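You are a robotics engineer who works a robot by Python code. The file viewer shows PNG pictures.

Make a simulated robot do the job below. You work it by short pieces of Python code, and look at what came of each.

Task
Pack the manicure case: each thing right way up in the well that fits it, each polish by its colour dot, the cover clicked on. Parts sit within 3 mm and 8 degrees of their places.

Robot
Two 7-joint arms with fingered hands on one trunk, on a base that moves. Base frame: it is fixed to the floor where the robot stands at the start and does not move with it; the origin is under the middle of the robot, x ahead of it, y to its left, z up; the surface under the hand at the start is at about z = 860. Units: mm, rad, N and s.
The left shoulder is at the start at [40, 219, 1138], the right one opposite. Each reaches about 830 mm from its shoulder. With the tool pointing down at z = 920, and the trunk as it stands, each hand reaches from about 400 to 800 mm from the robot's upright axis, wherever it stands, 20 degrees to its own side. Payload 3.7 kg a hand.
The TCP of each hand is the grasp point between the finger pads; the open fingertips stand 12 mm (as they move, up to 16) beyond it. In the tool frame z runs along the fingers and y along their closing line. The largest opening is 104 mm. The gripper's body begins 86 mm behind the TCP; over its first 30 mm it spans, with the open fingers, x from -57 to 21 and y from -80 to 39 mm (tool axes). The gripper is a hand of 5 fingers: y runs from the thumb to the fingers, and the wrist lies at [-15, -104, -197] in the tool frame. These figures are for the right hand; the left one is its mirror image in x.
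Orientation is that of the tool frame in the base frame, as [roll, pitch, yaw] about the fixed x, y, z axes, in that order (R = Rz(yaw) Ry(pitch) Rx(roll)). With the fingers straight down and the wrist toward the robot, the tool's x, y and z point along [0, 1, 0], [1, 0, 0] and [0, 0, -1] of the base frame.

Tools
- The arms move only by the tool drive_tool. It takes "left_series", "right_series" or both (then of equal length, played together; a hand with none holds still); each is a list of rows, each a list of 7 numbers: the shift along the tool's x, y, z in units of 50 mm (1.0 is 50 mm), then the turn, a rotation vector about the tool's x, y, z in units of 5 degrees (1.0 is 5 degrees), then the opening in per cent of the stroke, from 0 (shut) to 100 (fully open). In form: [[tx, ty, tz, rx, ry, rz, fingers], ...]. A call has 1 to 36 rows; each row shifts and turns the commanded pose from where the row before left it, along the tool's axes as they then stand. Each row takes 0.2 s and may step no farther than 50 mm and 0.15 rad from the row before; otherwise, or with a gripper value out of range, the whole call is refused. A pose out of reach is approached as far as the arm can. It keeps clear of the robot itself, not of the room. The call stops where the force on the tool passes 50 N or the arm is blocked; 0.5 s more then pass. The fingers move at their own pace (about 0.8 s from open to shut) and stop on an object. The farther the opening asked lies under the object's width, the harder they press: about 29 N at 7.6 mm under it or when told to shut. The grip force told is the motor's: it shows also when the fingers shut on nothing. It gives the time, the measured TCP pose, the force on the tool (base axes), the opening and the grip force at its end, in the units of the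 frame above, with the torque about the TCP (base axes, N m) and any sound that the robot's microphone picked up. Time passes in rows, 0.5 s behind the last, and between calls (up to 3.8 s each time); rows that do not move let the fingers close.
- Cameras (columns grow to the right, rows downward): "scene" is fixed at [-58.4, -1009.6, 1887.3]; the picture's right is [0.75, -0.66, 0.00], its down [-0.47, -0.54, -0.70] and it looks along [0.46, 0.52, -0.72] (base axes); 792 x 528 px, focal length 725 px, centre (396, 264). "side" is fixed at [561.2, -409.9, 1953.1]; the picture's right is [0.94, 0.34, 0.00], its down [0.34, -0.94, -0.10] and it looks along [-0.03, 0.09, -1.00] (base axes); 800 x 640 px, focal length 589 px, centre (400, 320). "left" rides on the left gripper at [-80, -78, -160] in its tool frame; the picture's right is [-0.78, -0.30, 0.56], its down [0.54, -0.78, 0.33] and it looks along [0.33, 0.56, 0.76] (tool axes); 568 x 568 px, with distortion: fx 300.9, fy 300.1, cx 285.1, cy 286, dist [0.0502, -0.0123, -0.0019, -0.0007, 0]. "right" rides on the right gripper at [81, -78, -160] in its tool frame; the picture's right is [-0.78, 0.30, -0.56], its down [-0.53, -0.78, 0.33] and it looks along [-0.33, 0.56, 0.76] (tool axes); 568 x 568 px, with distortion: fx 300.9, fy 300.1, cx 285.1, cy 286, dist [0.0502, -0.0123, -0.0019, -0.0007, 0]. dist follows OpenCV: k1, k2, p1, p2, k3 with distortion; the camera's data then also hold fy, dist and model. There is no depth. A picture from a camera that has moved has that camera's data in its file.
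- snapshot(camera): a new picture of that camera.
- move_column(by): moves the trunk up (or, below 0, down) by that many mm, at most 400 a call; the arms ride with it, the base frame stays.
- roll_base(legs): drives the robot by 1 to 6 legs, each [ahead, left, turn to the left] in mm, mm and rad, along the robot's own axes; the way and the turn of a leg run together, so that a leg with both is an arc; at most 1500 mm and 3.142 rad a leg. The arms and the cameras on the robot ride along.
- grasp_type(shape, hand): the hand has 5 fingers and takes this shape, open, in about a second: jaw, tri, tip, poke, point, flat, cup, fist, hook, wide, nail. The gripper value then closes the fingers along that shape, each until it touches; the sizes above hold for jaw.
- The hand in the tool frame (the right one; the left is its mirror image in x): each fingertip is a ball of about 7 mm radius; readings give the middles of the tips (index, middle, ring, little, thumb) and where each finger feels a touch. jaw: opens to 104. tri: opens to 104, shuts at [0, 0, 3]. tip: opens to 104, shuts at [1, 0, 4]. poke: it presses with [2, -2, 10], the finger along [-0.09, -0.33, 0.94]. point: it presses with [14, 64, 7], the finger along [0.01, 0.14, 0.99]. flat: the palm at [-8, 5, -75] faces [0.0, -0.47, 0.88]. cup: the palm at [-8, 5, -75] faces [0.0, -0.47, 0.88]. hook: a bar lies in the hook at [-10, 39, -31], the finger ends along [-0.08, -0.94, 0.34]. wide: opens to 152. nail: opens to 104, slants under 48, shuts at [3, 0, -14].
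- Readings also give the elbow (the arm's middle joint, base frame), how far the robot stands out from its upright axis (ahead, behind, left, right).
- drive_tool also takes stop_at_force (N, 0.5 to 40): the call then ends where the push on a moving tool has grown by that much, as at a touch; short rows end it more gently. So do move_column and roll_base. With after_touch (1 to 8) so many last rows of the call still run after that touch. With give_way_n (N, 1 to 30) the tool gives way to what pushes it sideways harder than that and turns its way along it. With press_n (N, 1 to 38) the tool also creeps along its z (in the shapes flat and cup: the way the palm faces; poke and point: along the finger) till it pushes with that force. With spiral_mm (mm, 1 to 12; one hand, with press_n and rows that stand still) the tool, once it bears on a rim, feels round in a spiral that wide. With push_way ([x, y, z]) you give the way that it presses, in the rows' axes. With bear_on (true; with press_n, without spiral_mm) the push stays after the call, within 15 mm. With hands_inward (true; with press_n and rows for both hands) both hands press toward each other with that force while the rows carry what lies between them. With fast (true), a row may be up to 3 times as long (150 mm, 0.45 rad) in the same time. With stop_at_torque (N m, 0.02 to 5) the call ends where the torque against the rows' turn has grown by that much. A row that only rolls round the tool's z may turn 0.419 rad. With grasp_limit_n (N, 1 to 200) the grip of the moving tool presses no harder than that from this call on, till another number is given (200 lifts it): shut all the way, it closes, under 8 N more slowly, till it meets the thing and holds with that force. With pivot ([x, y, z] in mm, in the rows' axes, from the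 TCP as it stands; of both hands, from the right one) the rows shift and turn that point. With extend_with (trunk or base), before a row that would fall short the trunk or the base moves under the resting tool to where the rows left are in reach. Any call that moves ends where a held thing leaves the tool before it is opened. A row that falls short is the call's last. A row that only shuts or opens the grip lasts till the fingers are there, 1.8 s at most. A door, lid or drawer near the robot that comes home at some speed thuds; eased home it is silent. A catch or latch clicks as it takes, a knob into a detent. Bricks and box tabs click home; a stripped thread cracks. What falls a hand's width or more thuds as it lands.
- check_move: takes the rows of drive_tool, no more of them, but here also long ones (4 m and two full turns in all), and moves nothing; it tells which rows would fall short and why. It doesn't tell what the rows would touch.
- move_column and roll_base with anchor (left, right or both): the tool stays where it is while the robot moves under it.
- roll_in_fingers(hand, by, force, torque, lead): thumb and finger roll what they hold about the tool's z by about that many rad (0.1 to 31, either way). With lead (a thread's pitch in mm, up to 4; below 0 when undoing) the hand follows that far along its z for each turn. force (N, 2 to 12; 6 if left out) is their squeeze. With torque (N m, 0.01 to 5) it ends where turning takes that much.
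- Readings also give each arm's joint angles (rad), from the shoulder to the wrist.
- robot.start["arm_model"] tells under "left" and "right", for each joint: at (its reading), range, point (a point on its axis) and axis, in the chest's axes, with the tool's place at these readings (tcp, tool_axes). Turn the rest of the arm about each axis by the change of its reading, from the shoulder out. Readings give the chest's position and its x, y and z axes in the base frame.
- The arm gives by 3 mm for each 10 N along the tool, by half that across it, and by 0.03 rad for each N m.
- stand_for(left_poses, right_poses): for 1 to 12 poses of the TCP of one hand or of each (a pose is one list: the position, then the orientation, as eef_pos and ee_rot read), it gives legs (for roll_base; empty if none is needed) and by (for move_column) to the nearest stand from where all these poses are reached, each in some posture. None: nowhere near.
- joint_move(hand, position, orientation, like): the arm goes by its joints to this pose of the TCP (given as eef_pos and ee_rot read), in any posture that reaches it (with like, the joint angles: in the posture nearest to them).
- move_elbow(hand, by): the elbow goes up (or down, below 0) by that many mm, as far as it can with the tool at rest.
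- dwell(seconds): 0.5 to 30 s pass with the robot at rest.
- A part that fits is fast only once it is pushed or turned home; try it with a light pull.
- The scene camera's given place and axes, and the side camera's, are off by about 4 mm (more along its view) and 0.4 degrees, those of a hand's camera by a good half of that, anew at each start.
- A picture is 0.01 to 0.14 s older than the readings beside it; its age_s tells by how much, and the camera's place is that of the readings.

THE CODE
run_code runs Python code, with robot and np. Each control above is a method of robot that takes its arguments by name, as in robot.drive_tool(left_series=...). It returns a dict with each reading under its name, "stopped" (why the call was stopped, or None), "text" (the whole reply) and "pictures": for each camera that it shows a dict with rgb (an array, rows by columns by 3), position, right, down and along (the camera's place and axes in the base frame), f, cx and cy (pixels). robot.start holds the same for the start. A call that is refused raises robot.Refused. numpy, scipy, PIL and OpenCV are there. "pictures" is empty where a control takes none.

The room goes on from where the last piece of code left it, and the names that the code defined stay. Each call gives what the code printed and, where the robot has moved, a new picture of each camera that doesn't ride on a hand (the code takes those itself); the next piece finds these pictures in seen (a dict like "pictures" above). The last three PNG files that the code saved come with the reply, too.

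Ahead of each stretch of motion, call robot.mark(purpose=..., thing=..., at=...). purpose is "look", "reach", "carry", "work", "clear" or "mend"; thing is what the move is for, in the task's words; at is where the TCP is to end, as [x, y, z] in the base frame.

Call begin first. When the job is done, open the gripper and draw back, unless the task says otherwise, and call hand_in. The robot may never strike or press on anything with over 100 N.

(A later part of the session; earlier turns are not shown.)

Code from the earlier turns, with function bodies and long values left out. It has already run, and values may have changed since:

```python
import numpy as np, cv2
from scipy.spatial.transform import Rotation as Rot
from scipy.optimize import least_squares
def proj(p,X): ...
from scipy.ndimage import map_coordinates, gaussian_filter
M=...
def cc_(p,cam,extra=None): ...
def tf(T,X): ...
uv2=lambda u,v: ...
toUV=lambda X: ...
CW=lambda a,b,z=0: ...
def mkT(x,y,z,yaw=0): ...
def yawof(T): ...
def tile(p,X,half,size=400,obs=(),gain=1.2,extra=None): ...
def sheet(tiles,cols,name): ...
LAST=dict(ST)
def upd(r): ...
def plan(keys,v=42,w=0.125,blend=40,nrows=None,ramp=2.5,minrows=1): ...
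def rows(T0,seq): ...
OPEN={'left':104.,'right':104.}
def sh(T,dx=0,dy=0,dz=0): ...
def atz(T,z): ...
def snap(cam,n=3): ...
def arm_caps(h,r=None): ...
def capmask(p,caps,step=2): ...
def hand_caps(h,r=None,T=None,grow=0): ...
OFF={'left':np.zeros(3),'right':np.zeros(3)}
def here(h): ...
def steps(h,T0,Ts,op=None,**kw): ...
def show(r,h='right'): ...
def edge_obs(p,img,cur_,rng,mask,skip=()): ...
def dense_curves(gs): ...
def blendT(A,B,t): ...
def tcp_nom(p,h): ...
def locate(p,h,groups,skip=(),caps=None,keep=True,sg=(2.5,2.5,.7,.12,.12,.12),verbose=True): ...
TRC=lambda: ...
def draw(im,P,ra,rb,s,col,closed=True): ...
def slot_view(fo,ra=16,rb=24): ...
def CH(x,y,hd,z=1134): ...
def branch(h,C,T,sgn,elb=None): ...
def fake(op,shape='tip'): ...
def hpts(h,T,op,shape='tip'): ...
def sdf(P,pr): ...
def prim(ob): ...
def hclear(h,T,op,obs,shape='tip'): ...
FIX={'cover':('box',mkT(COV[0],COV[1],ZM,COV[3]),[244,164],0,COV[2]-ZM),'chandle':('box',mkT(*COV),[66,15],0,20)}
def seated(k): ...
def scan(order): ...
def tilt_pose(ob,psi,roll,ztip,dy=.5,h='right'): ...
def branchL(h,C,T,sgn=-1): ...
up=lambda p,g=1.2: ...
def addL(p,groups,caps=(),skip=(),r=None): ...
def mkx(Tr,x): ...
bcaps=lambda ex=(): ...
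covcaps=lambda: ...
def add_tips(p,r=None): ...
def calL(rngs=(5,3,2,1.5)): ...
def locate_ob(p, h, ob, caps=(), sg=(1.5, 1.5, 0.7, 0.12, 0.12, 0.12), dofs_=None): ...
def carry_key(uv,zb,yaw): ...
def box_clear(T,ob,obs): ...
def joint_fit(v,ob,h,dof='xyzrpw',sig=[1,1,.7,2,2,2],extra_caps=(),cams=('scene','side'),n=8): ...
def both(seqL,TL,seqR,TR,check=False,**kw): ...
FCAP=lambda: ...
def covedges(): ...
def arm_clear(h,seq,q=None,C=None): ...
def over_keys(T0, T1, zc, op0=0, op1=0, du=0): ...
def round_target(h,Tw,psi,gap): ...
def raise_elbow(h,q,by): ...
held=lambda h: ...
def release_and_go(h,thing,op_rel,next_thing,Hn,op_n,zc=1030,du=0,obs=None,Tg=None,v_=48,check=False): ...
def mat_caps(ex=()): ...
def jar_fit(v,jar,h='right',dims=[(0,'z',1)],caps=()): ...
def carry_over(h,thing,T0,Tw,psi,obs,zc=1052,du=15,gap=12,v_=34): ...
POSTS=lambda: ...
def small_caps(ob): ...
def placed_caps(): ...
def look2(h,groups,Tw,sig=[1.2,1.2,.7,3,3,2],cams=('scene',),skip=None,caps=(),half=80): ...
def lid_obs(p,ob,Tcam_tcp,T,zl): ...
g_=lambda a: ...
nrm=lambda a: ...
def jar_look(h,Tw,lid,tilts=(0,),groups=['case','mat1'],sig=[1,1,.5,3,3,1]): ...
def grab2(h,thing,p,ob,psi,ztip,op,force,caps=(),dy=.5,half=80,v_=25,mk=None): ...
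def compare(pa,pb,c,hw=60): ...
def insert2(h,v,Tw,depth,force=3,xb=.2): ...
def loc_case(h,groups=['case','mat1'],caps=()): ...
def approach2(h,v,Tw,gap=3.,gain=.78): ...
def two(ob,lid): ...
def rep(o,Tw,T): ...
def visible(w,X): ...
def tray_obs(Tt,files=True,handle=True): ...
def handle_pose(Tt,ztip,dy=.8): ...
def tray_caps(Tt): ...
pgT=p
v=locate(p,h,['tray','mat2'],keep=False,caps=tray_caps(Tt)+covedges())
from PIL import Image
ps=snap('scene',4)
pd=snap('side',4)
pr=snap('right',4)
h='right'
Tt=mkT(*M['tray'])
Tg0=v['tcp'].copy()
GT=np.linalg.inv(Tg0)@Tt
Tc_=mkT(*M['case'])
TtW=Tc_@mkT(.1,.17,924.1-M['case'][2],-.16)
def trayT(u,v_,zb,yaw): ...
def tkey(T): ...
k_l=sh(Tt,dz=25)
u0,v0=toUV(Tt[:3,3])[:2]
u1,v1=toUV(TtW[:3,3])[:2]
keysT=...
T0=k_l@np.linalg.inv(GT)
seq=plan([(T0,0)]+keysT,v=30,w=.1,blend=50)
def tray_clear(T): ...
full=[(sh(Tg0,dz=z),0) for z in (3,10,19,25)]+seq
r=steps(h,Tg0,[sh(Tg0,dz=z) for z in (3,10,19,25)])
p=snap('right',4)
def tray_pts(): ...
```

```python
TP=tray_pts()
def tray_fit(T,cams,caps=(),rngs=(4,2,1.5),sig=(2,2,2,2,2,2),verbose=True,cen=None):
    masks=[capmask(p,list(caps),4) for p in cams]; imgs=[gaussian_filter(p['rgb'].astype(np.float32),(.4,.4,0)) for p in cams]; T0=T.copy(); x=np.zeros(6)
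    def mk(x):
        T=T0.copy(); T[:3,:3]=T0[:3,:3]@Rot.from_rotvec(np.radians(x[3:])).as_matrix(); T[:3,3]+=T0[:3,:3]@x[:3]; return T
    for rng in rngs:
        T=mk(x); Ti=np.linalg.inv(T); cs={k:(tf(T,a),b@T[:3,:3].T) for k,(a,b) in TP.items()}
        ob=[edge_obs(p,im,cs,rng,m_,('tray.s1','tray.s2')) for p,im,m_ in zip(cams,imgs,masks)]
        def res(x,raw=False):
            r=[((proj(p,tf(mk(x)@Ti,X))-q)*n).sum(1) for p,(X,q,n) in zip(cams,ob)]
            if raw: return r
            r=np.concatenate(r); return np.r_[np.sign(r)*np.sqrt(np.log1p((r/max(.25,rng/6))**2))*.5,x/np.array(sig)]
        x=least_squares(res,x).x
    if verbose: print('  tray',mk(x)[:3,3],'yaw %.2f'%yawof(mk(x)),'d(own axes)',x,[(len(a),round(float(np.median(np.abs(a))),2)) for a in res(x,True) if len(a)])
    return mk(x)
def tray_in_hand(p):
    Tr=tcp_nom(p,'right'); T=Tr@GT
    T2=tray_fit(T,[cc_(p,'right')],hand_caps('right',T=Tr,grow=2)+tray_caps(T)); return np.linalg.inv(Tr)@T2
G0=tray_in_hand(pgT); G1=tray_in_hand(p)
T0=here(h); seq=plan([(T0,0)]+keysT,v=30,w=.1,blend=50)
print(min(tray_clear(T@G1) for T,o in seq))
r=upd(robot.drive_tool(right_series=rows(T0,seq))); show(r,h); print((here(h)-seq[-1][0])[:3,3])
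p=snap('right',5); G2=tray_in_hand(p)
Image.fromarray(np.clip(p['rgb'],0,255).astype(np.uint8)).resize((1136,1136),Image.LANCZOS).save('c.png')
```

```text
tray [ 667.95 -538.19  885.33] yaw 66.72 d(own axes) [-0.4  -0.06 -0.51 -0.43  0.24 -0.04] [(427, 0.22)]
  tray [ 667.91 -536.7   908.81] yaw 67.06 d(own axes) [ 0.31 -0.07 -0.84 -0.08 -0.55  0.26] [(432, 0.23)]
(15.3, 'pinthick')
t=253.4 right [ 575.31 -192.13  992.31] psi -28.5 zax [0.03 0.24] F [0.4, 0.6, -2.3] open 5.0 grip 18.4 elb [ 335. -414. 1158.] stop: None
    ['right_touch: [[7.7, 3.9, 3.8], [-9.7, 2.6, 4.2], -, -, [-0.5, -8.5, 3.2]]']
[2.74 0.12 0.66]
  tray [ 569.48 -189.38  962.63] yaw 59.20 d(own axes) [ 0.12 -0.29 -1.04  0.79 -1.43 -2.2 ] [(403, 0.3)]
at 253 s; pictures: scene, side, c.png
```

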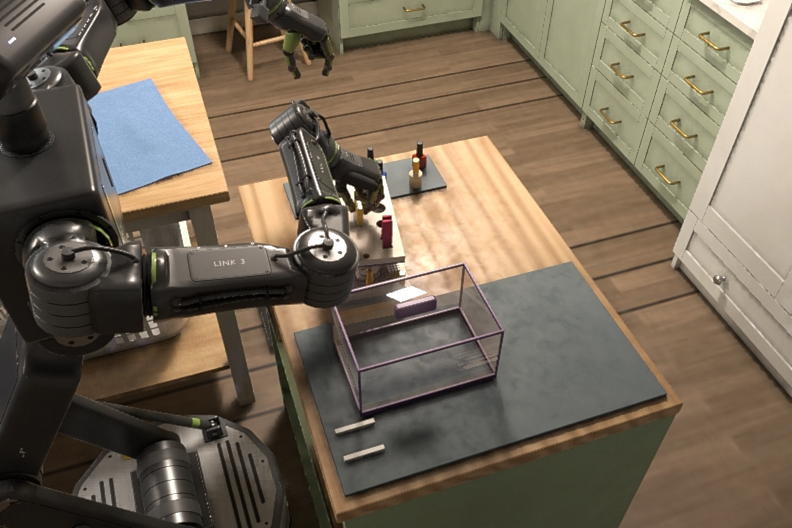

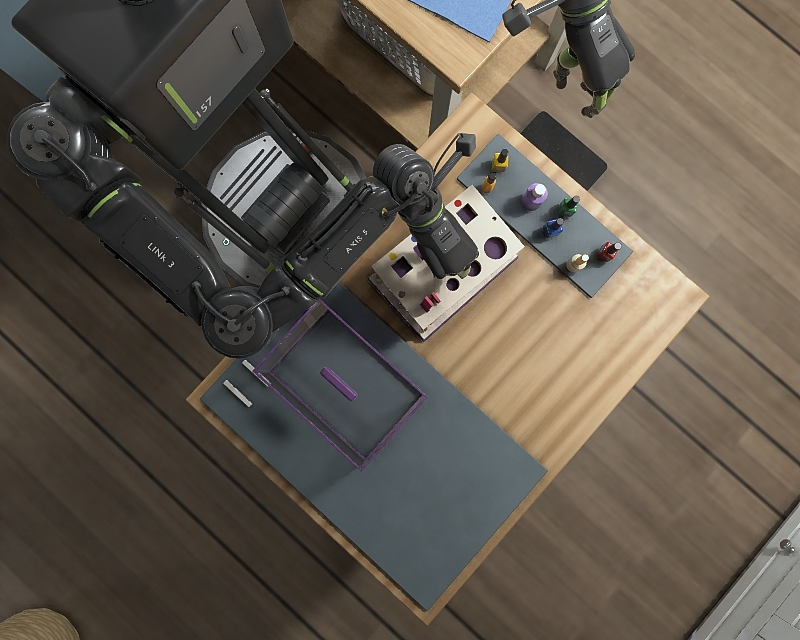

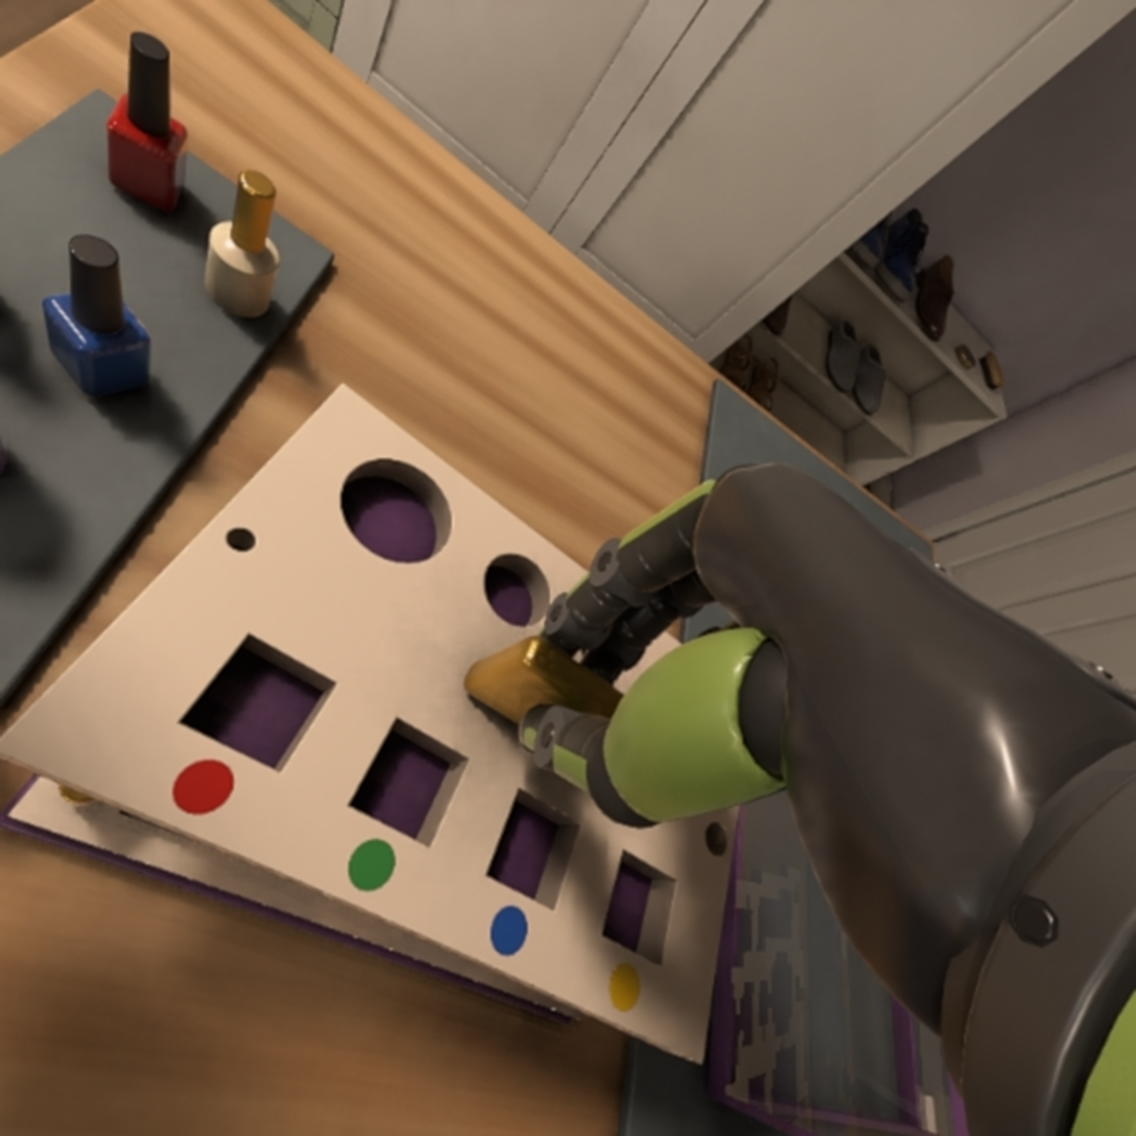

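```python
def hole_err(T):
    D=np.linalg.inv(TtW)@T
    print('  in target frame: centre',D[:3,3],'yaw %.2f'%yawof(D),'z axis',np.degrees(D[:2,2]),'| thin hole bottom',tf(D,[103.26,.12,-18.6])-[103.26,.12,-18.6],'thick',tf(D,[-102.46,-.25,-18.6])-[-102.46,-.25,-18.6])
def tray_look(p=None,G=None):
    p=p or snap('right',5); S_=cc_(snap('side',8),'side'); C_=cc_(snap('scene',8),'scene')
    Tr=tcp_nom(p,'right'); Gp=GT if G is None else G; T=Tr@Gp
    Th=tray_fit(T,[cc_(p,'right')],hand_caps('right',T=Tr,grow=2)+tray_caps(T),rngs=(6,4,2,1.5)); G=np.linalg.inv(Tr)@Th
    T=here('right')@G; caps=arm_caps('right')+tray_caps(T)
    Tf=tray_fit(T,[S_,C_],caps,sig=(3,3,1,.4,.4,1)); hole_err(T); hole_err(Tf)
    return p,S_,C_,G,Tf
p,S_,C_,G2,Tf=tray_look(p,G2)
X=lambda T:np.concatenate([tf(T,a) for a,b in TP.values()])
vv=locate(p,'right',['mat1','case'],[k for k in M if k.startswith('case.') and k!='case.out'],caps=[(tf(Tf,[-85,b_,-10]),tf(Tf,[85,b_,-10]),32) for b_ in(-45,-15,15,45)]+bcaps(),keep=False)
hole_err(vv['tcp']@G2)
sheet([tile(S_,Tf[:3,3],95,900,extra=X(Tf)),tile(C_,Tf[:3,3],75,900,extra=X(Tf))],2,'a.png')
print([k for k in M])
```

```text
tray [ 569.48 -189.38  962.62] yaw 59.20 d(own axes) [-0.    0.   -0.    0.01 -0.01 -0.  ] [(403, 0.31)]
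  tray [ 569.28 -188.76  963.91] yaw 59.14 d(own axes) [ 0.65  2.7   0.1  -0.18 -0.02 -0.05] [(365, 0.13), (74, 0.25)]
  in target frame: centre [ 1.58 -2.46 39.64] yaw -2.27 z axis [-1.53 -1.12] | thin hole bottom [ 1.96 -6.19 42.33] thick [ 2.18  1.96 36.99]
  in target frame: centre [ 2.33  0.21 39.81] yaw -2.32 z axis [-1.54 -0.94] | thin hole bottom [ 2.72 -3.67 42.52] thick [ 2.94  4.66 37.13]
  located: 69/76 pts, med 0.10 px; tcp [ 573.23 -190.82  991.66] d [-0.31  0.    0.47  0.   -0.06 -0.07]
  in target frame: centre [ 1.76 -0.02 38.99] yaw -2.33 z axis [-1.56 -1.11] | thin hole bottom [ 2.15 -3.85 41.74] thick [ 2.37  4.51 36.29]
['case', 'case.out', 'case.pum', 'case.tips', 'case.buf', 'case.brush', 'case.pads', 'case.p1', 'case.p2', 'case.cream', 'case.wax', 'tray', 'tray.out', 'tray.red', 'tray.green', 'tray.blue', 'tray.yellow', 'tray.rem', 'tray.top', 'tray.oil', 'tray.dr', 'tray.dg', 'tray.db', 'tray.dy', 'tray.h1', 'tray.h2', 'tray.s1', 'tray.s2', 'table', 'table.out', 'mat1', 'mat1.out', 'mat2', 'mat2.out']
at 253 s; pictures: a.png
```

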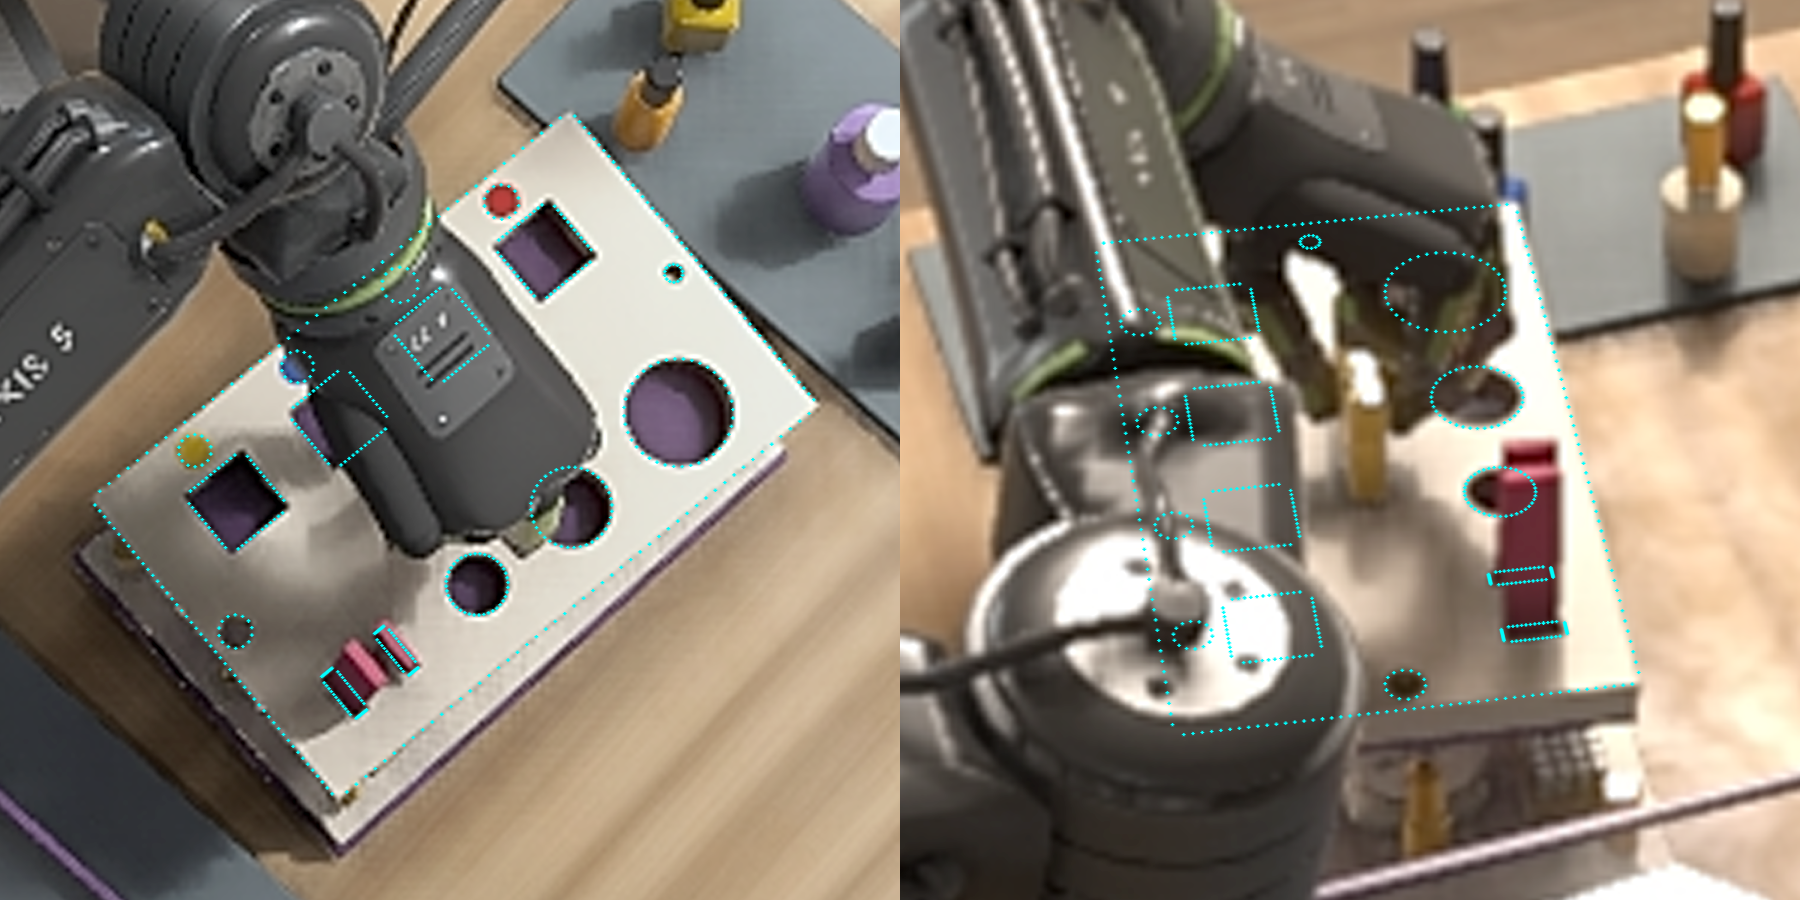

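```python
Ta=blendT(Tf,vv['tcp']@G2,.5); T0=Ta@np.linalg.inv(G2)
T1=sh(TtW,dz=26.5)@np.linalg.inv(G2)
T1[:2,3]=T0[:2,3]+.85*(T1[:2,3]-T0[:2,3])
r=steps(h,T0,[atz(blendT(T0,T1,.35),T0[2,3]-2),atz(blendT(T0,T1,.8),T0[2,3]-7),T1])
print(r.get('right_touch'))
def tray_state(G):
    p,S_,C_,G,Tf=tray_look(None,G)
    vv=locate(p,'right',['mat1','case'],[k for k in M if k.startswith('case.') and k!='case.out'],caps=[(tf(Tf,[-85,b_,-10]),tf(Tf,[85,b_,-10]),32) for b_ in(-45,-15,15,45)]+bcaps(),keep=False)
    hole_err(vv['tcp']@G); Ta=blendT(Tf,vv['tcp']@G,.5); print(' mean'); hole_err(Ta)
    pins=np.array([CW(103.7,0,49),CW(-102.7,.2,49)])
    sheet([tile(S_,Tf[:3,3],95,900,extra=X(Tf)),tile(C_,CW(-102.7,0,45),25,900,extra=np.r_[X(Tf),pins])],2,'a.png')
    return p,S_,C_,G,Ta,vv
p,S_,C_,G2,Ta,vv=tray_state(G2)
```

```text
t=254.4 right [ 572.34 -190.08  979.27] psi -26.5 zax [ 0.34 -1.96] F [0.0, 0.1, -2.5] open 4.9 grip 17.8 elb [ 331. -412. 1155.] stop: None
    ['right_touch: [[8.2, 4.2, 3.1], [-10.1, 2.5, 3.8], -, -, [-1.6, -7.7, 2.3]]']
[[8.2, 4.2, 3.1], [-10.1, 2.5, 3.8], None, None, [-1.6, -7.7, 2.3]]
  tray [ 570.18 -191.72  949.69] yaw 62.56 d(own axes) [-0.37  0.1  -0.03  0.32  0.02  1.21] [(394, 0.33)]
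  tray [ 568.89 -191.31  951.23] yaw 62.52 d(own axes) [-0.66 -1.19  0.61 -0.18 -0.13  0.14] [(380, 0.12), (85, 0.21)]
  in target frame: centre [ 0.55  0.53 26.53] yaw 0.92 z axis [ 0.32 -0.16] | thin hole bottom [ 0.43  2.24 25.96] thick [ 0.46 -1.06 27.09]
  in target frame: centre [-0.09 -0.67 27.13] yaw 1.06 z axis [0.18 0.02] | thin hole bottom [-0.17  1.24 26.8 ] thick [-0.13 -2.58 27.46]
  located: 65/68 pts, med 0.08 px; tcp [ 573.03 -191.57  978.97] d [-1.33  0.06  0.63  0.05 -0.06 -0.  ]
  in target frame: centre [-0.39 -0.82 26.21] yaw 1.10 z axis [ 0.21 -0.1 ] | thin hole bottom [-0.48  1.19 25.84] thick [-0.43 -2.76 26.58]
 mean
  in target frame: centre [-0.24 -0.75 26.67] yaw 1.08 z axis [ 0.2  -0.04] | thin hole bottom [-0.32  1.21 26.32] thick [-0.28 -2.67 27.02]
at 254 s; pictures: scene, side, a.png
```

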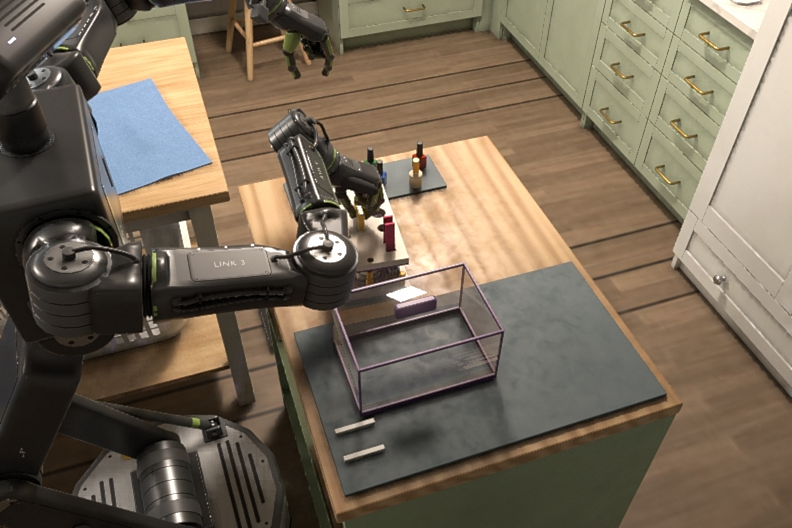

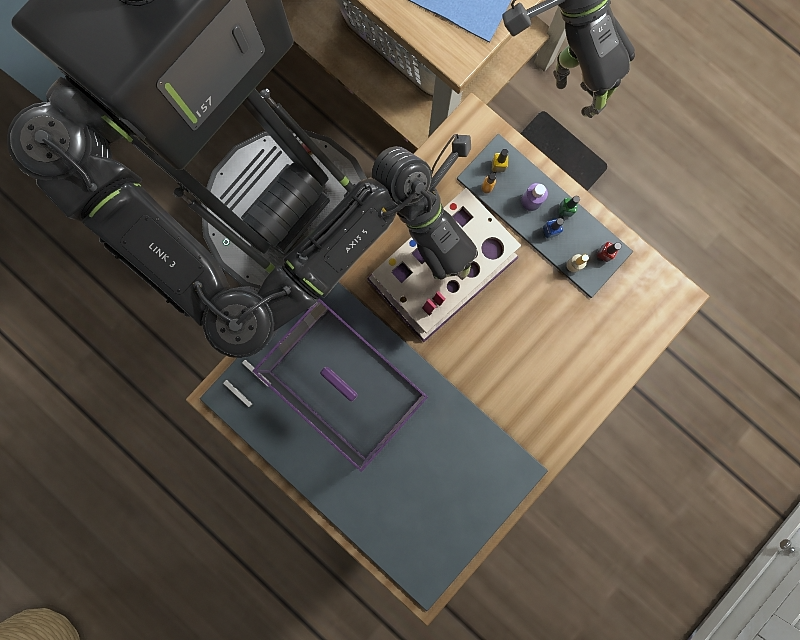

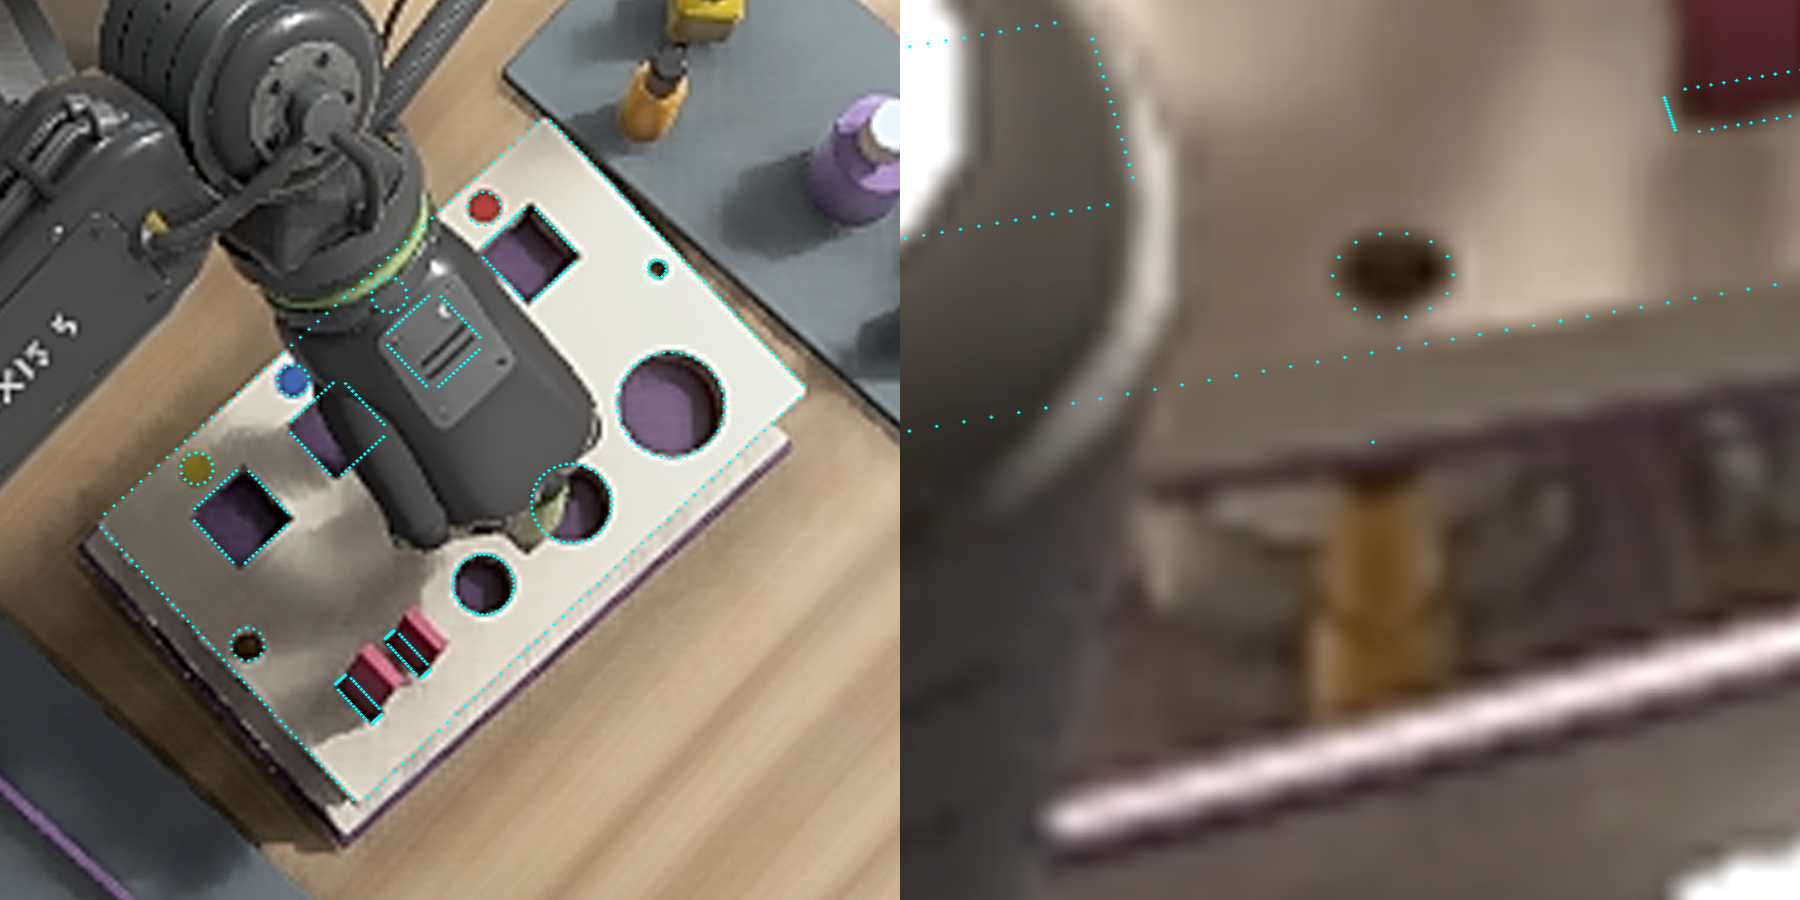

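```python
p,S_,C_,G2,Ta,vv=tray_state(G2); print(p.get('age_s'),[k for k in p if k!='rgb'])
# look at the pin shapes in older pictures
sheet([tile(pgT0,CW(103.7,0,40),14,600) if False else tile(cc_(ps,'scene'),CW(103.7,0,35),14,600),tile(cc_(ps,'scene'),CW(-102.7,0,35),14,600)],2,'b.png')
```

```text
tray [ 570.18 -191.72  949.7 ] yaw 62.56 d(own axes) [ 0.    0.    0.01 -0.    0.01 -0.  ] [(395, 0.32)]
  tray [ 568.9  -191.31  951.21] yaw 62.52 d(own axes) [ 0.34  0.11  0.88 -0.19 -0.14  0.15] [(381, 0.12), (95, 0.23)]
  in target frame: centre [-0.42 -0.78 26.23] yaw 0.92 z axis [ 0.33 -0.16] | thin hole bottom [-0.55  0.92 25.63] thick [-0.51 -2.37 26.82]
  in target frame: centre [-0.09 -0.67 27.11] yaw 1.07 z axis [0.19 0.03] | thin hole bottom [-0.17  1.24 26.77] thick [-0.12 -2.59 27.45]
  located: 65/68 pts, med 0.07 px; tcp [ 573.03 -191.57  978.97] d [-1.33  0.05  0.63  0.05 -0.06 -0.  ]
  in target frame: centre [-0.38 -0.82 26.22] yaw 1.10 z axis [ 0.23 -0.09] | thin hole bottom [-0.48  1.18 25.82] thick [-0.43 -2.76 26.62]
 mean
  in target frame: centre [-0.23 -0.75 26.67] yaw 1.08 z axis [ 0.21 -0.03] | thin hole bottom [-0.32  1.21 26.29] thick [-0.28 -2.67 27.04]
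0.105 ['position', 'right', 'down', 'along', 'f', 'cx', 'cy', 'fy', 'dist', 'model', 'age_s', '_f']
at 254 s; pictures: a.png, b.png
```

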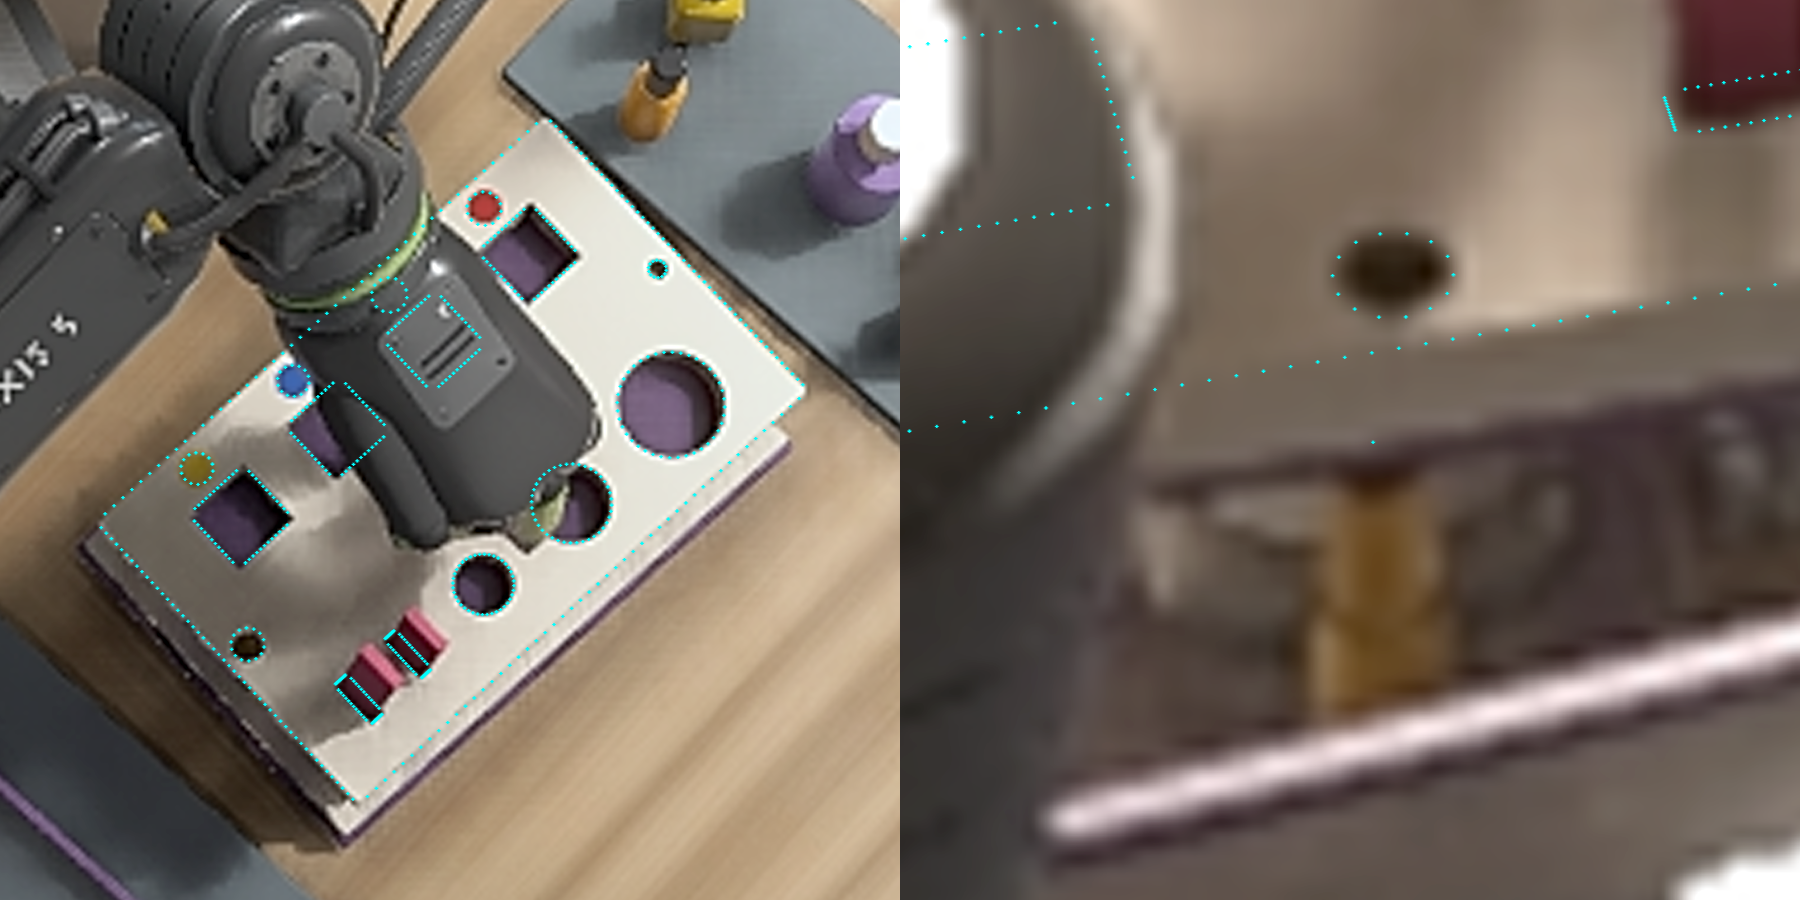

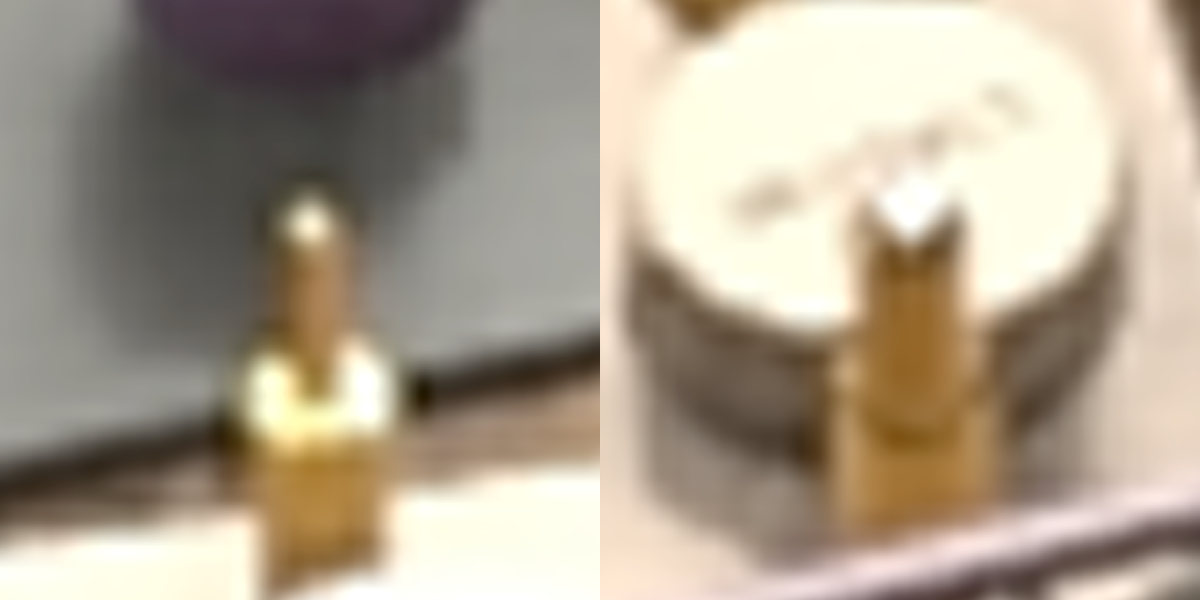

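```python
T0=Ta@np.linalg.inv(G2); T1=sh(TtW,dz=25.5)@np.linalg.inv(G2); T1=atz(blendT(T0,T1,.85),T1[2,3])
r=steps(h,T0,[atz(blendT(T0,T1,.5),T0[2,3]-.3),T1,sh(T1,dz=-1.5),sh(T1,dz=-4),sh(T1,dz=-7.5)],stop_at_force=3)
print(r.get('right_touch'))
p,S_,C_,G2,Ta,vv=tray_state(G2)
```

```text
t=255.8 right [ 571.6  -192.1   970.61] psi -27.2 zax [ 0.55 -1.64] F [0.6, -0.3, -2.6] open 4.9 grip 17.5 elb [ 327. -410. 1149.] stop: None
    ['right_touch: [[7.7, 3.9, 4.8], [-10.5, 3.3, 4.3], -, -, [-1.4, -7.2, 3.3]]']
[[7.7, 3.9, 4.8], [-10.5, 3.3, 4.3], None, None, [-1.4, -7.2, 3.3]]
  tray [ 568.35 -192.24  940.37] yaw 61.72 d(own axes) [ 0.2  -0.02 -0.   -0.19 -0.47  0.02] [(395, 0.31)]
  tray [ 567.66 -190.4   941.48] yaw 61.72 d(own axes) [ 1.25  0.65 -0.49 -0.11 -0.25 -0.04] [(383, 0.14), (85, 0.23)]
  in target frame: centre [-1.13  0.19 17.86] yaw 0.30 z axis [-0.55  0.07] | thin hole bottom [-0.96  0.71 18.85] thick [-0.95 -0.37 16.89]
  in target frame: centre [ 0.12  0.85 17.38] yaw 0.26 z axis [-0.8   0.18] | thin hole bottom [ 0.37  1.25 18.83] thick [ 0.4   0.32 15.95]
  located: 53/57 pts, med 0.13 px; tcp [ 571.59 -191.13  969.93] d [-0.71  1.42  0.9   0.06 -0.07  0.02]
  in target frame: centre [-0.22  0.64 17.17] yaw 0.28 z axis [-0.67  0.13] | thin hole bottom [-0.01  1.1  18.37] thick [ 0.01  0.1  15.98]
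 mean
  in target frame: centre [-0.05  0.74 17.28] yaw 0.27 z axis [-0.73  0.16] | thin hole bottom [ 0.18  1.17 18.6 ] thick [ 0.2   0.21 15.97]
at 256 s; pictures: scene, side, a.png
```

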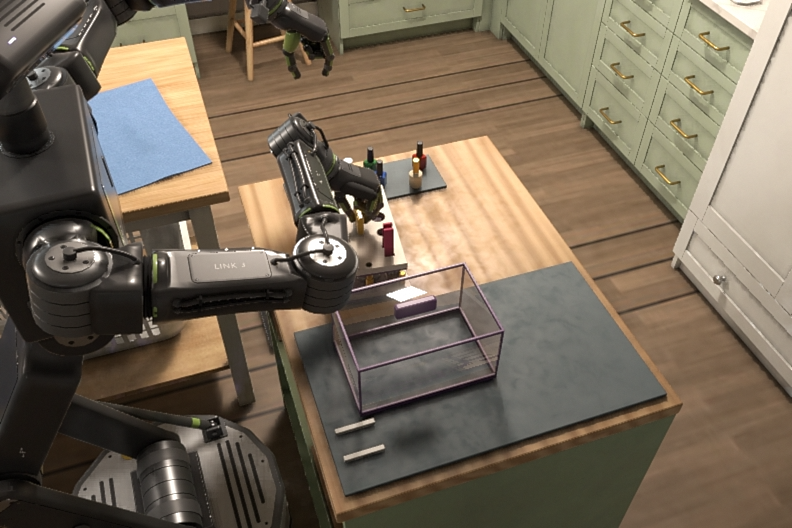

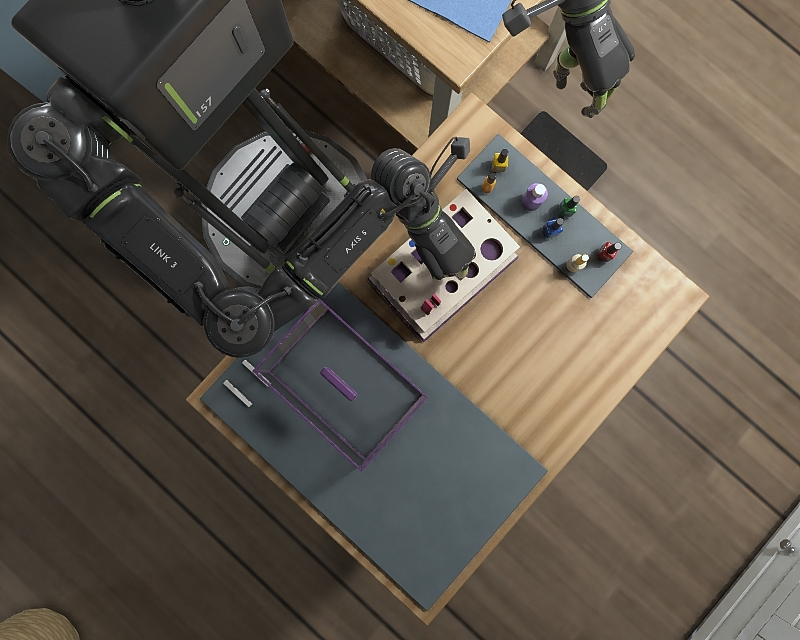

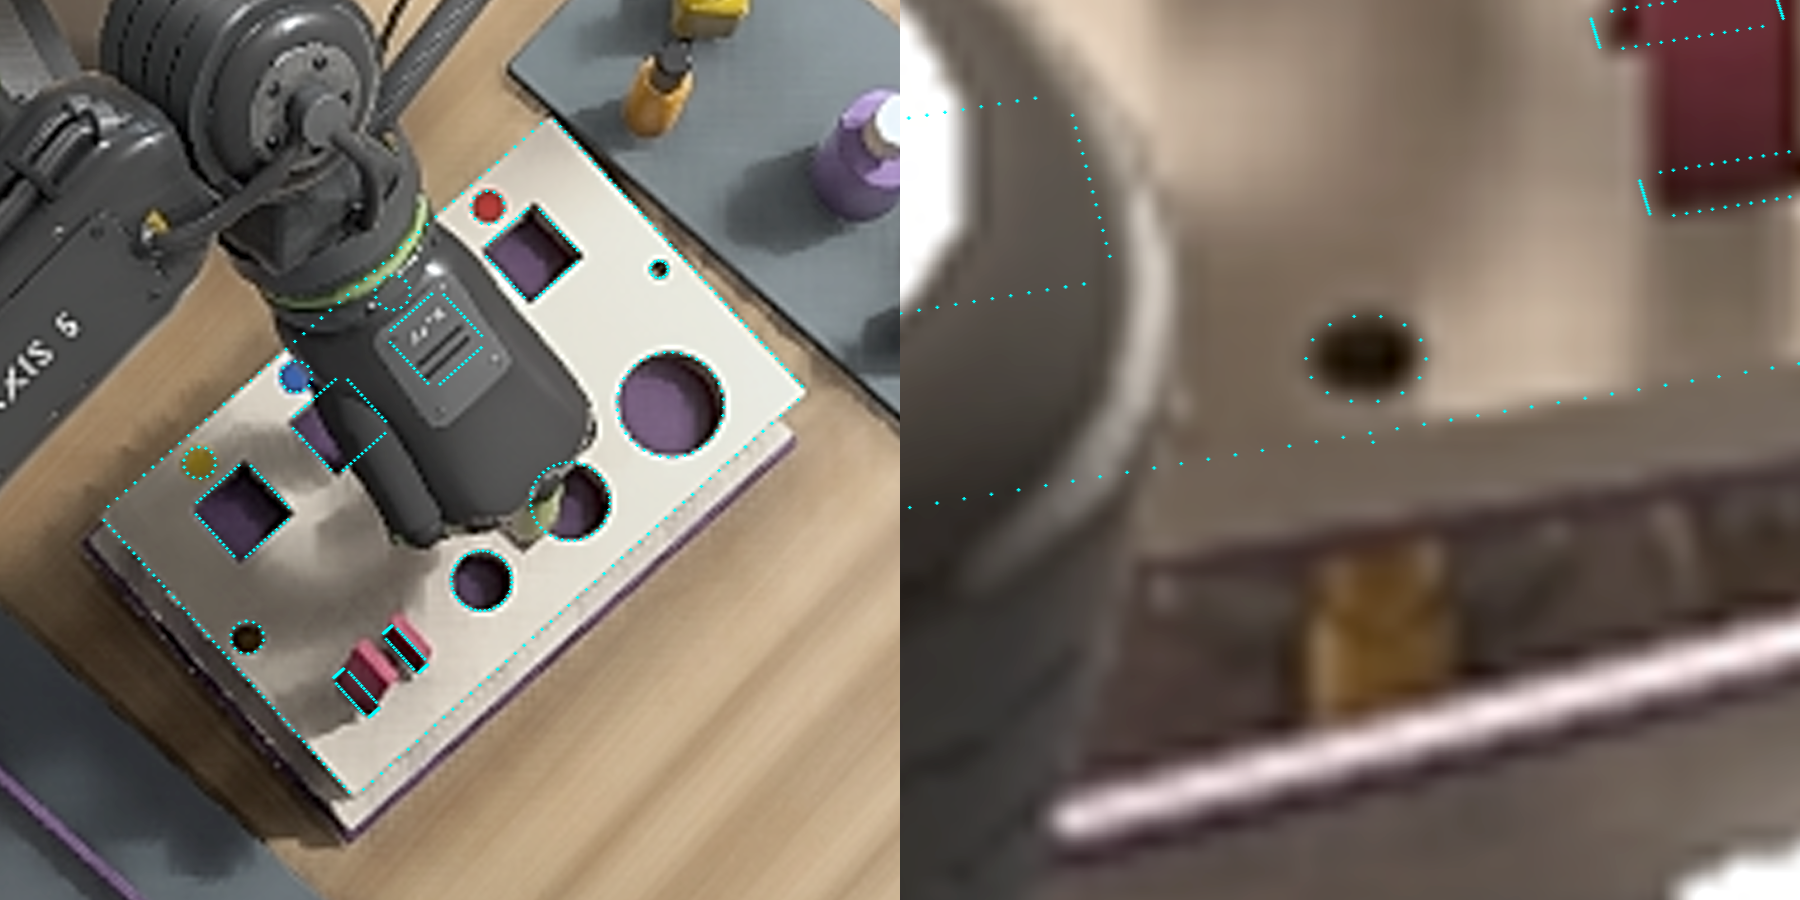

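```python
T0=Ta@np.linalg.inv(G2); T1=sh(TtW,dz=16)@np.linalg.inv(G2); T1=atz(blendT(T0,T1,.7),T1[2,3])
r=steps(h,T0,[T1]+[sh(T1,dz=-z) for z in (2.5,6,9.5,12.5,15,16.5,18)],stop_at_force=5.5)
print(r.get('right_touch'))
p,S_,C_,G2,Ta,vv=tray_state(G2)
```

```text
t=257.9 right [ 570.76 -191.05  952.64] psi -27.3 zax [ 0.26 -2.07] F [0.6, -0.2, -2.1] open 3.5 grip 18.1 elb [ 329. -410. 1136.] stop: None
    ['right_touch: [[7.8, 3.3, 3.5], [-7.3, 2.8, 3.9], -, -, [-0.8, -8.0, 2.6]]']
[[7.8, 3.3, 3.5], [-7.3, 2.8, 3.9], None, None, [-0.8, -8.0, 2.6]]
  tray [ 567.93 -191.41  923.28] yaw 61.61 d(own axes) [ 0.36 -0.11 -0.18 -0.4   0.09  0.03] [(395, 0.3)]
  tray [ 567.9  -190.1   923.77] yaw 61.63 d(own axes) [ 0.99 -0.58 -0.06 -0.24 -0.1   0.  ] [(388, 0.14), (99, 0.27)]
  in target frame: centre [-0.5   1.35 -0.27] yaw 0.16 z axis [0.06 0.43] | thin hole bottom [-0.52  1.51 -0.39] thick [-0.52  0.92 -0.16]
  in target frame: centre [ 0.5   0.78 -0.33] yaw 0.17 z axis [-0.04  0.68] | thin hole bottom [ 0.51  0.86 -0.25] thick [ 0.51  0.26 -0.4 ]
  located: 51/56 pts, med 0.11 px; tcp [ 571.84 -190.84  952.49] d [ 0.05  0.92  0.4   0.05 -0.06  0.03]
  in target frame: centre [ 0.22  0.51 -0.42] yaw 0.18 z axis [0.02 0.41] | thin hole bottom [ 0.22  0.7  -0.46] thick [ 0.22  0.05 -0.38]
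 mean
  in target frame: centre [ 0.36  0.64 -0.37] yaw 0.17 z axis [-0.01  0.54] | thin hole bottom [ 0.36  0.78 -0.36] thick [ 0.37  0.15 -0.39]
at 258 s; pictures: scene, side, a.png
```

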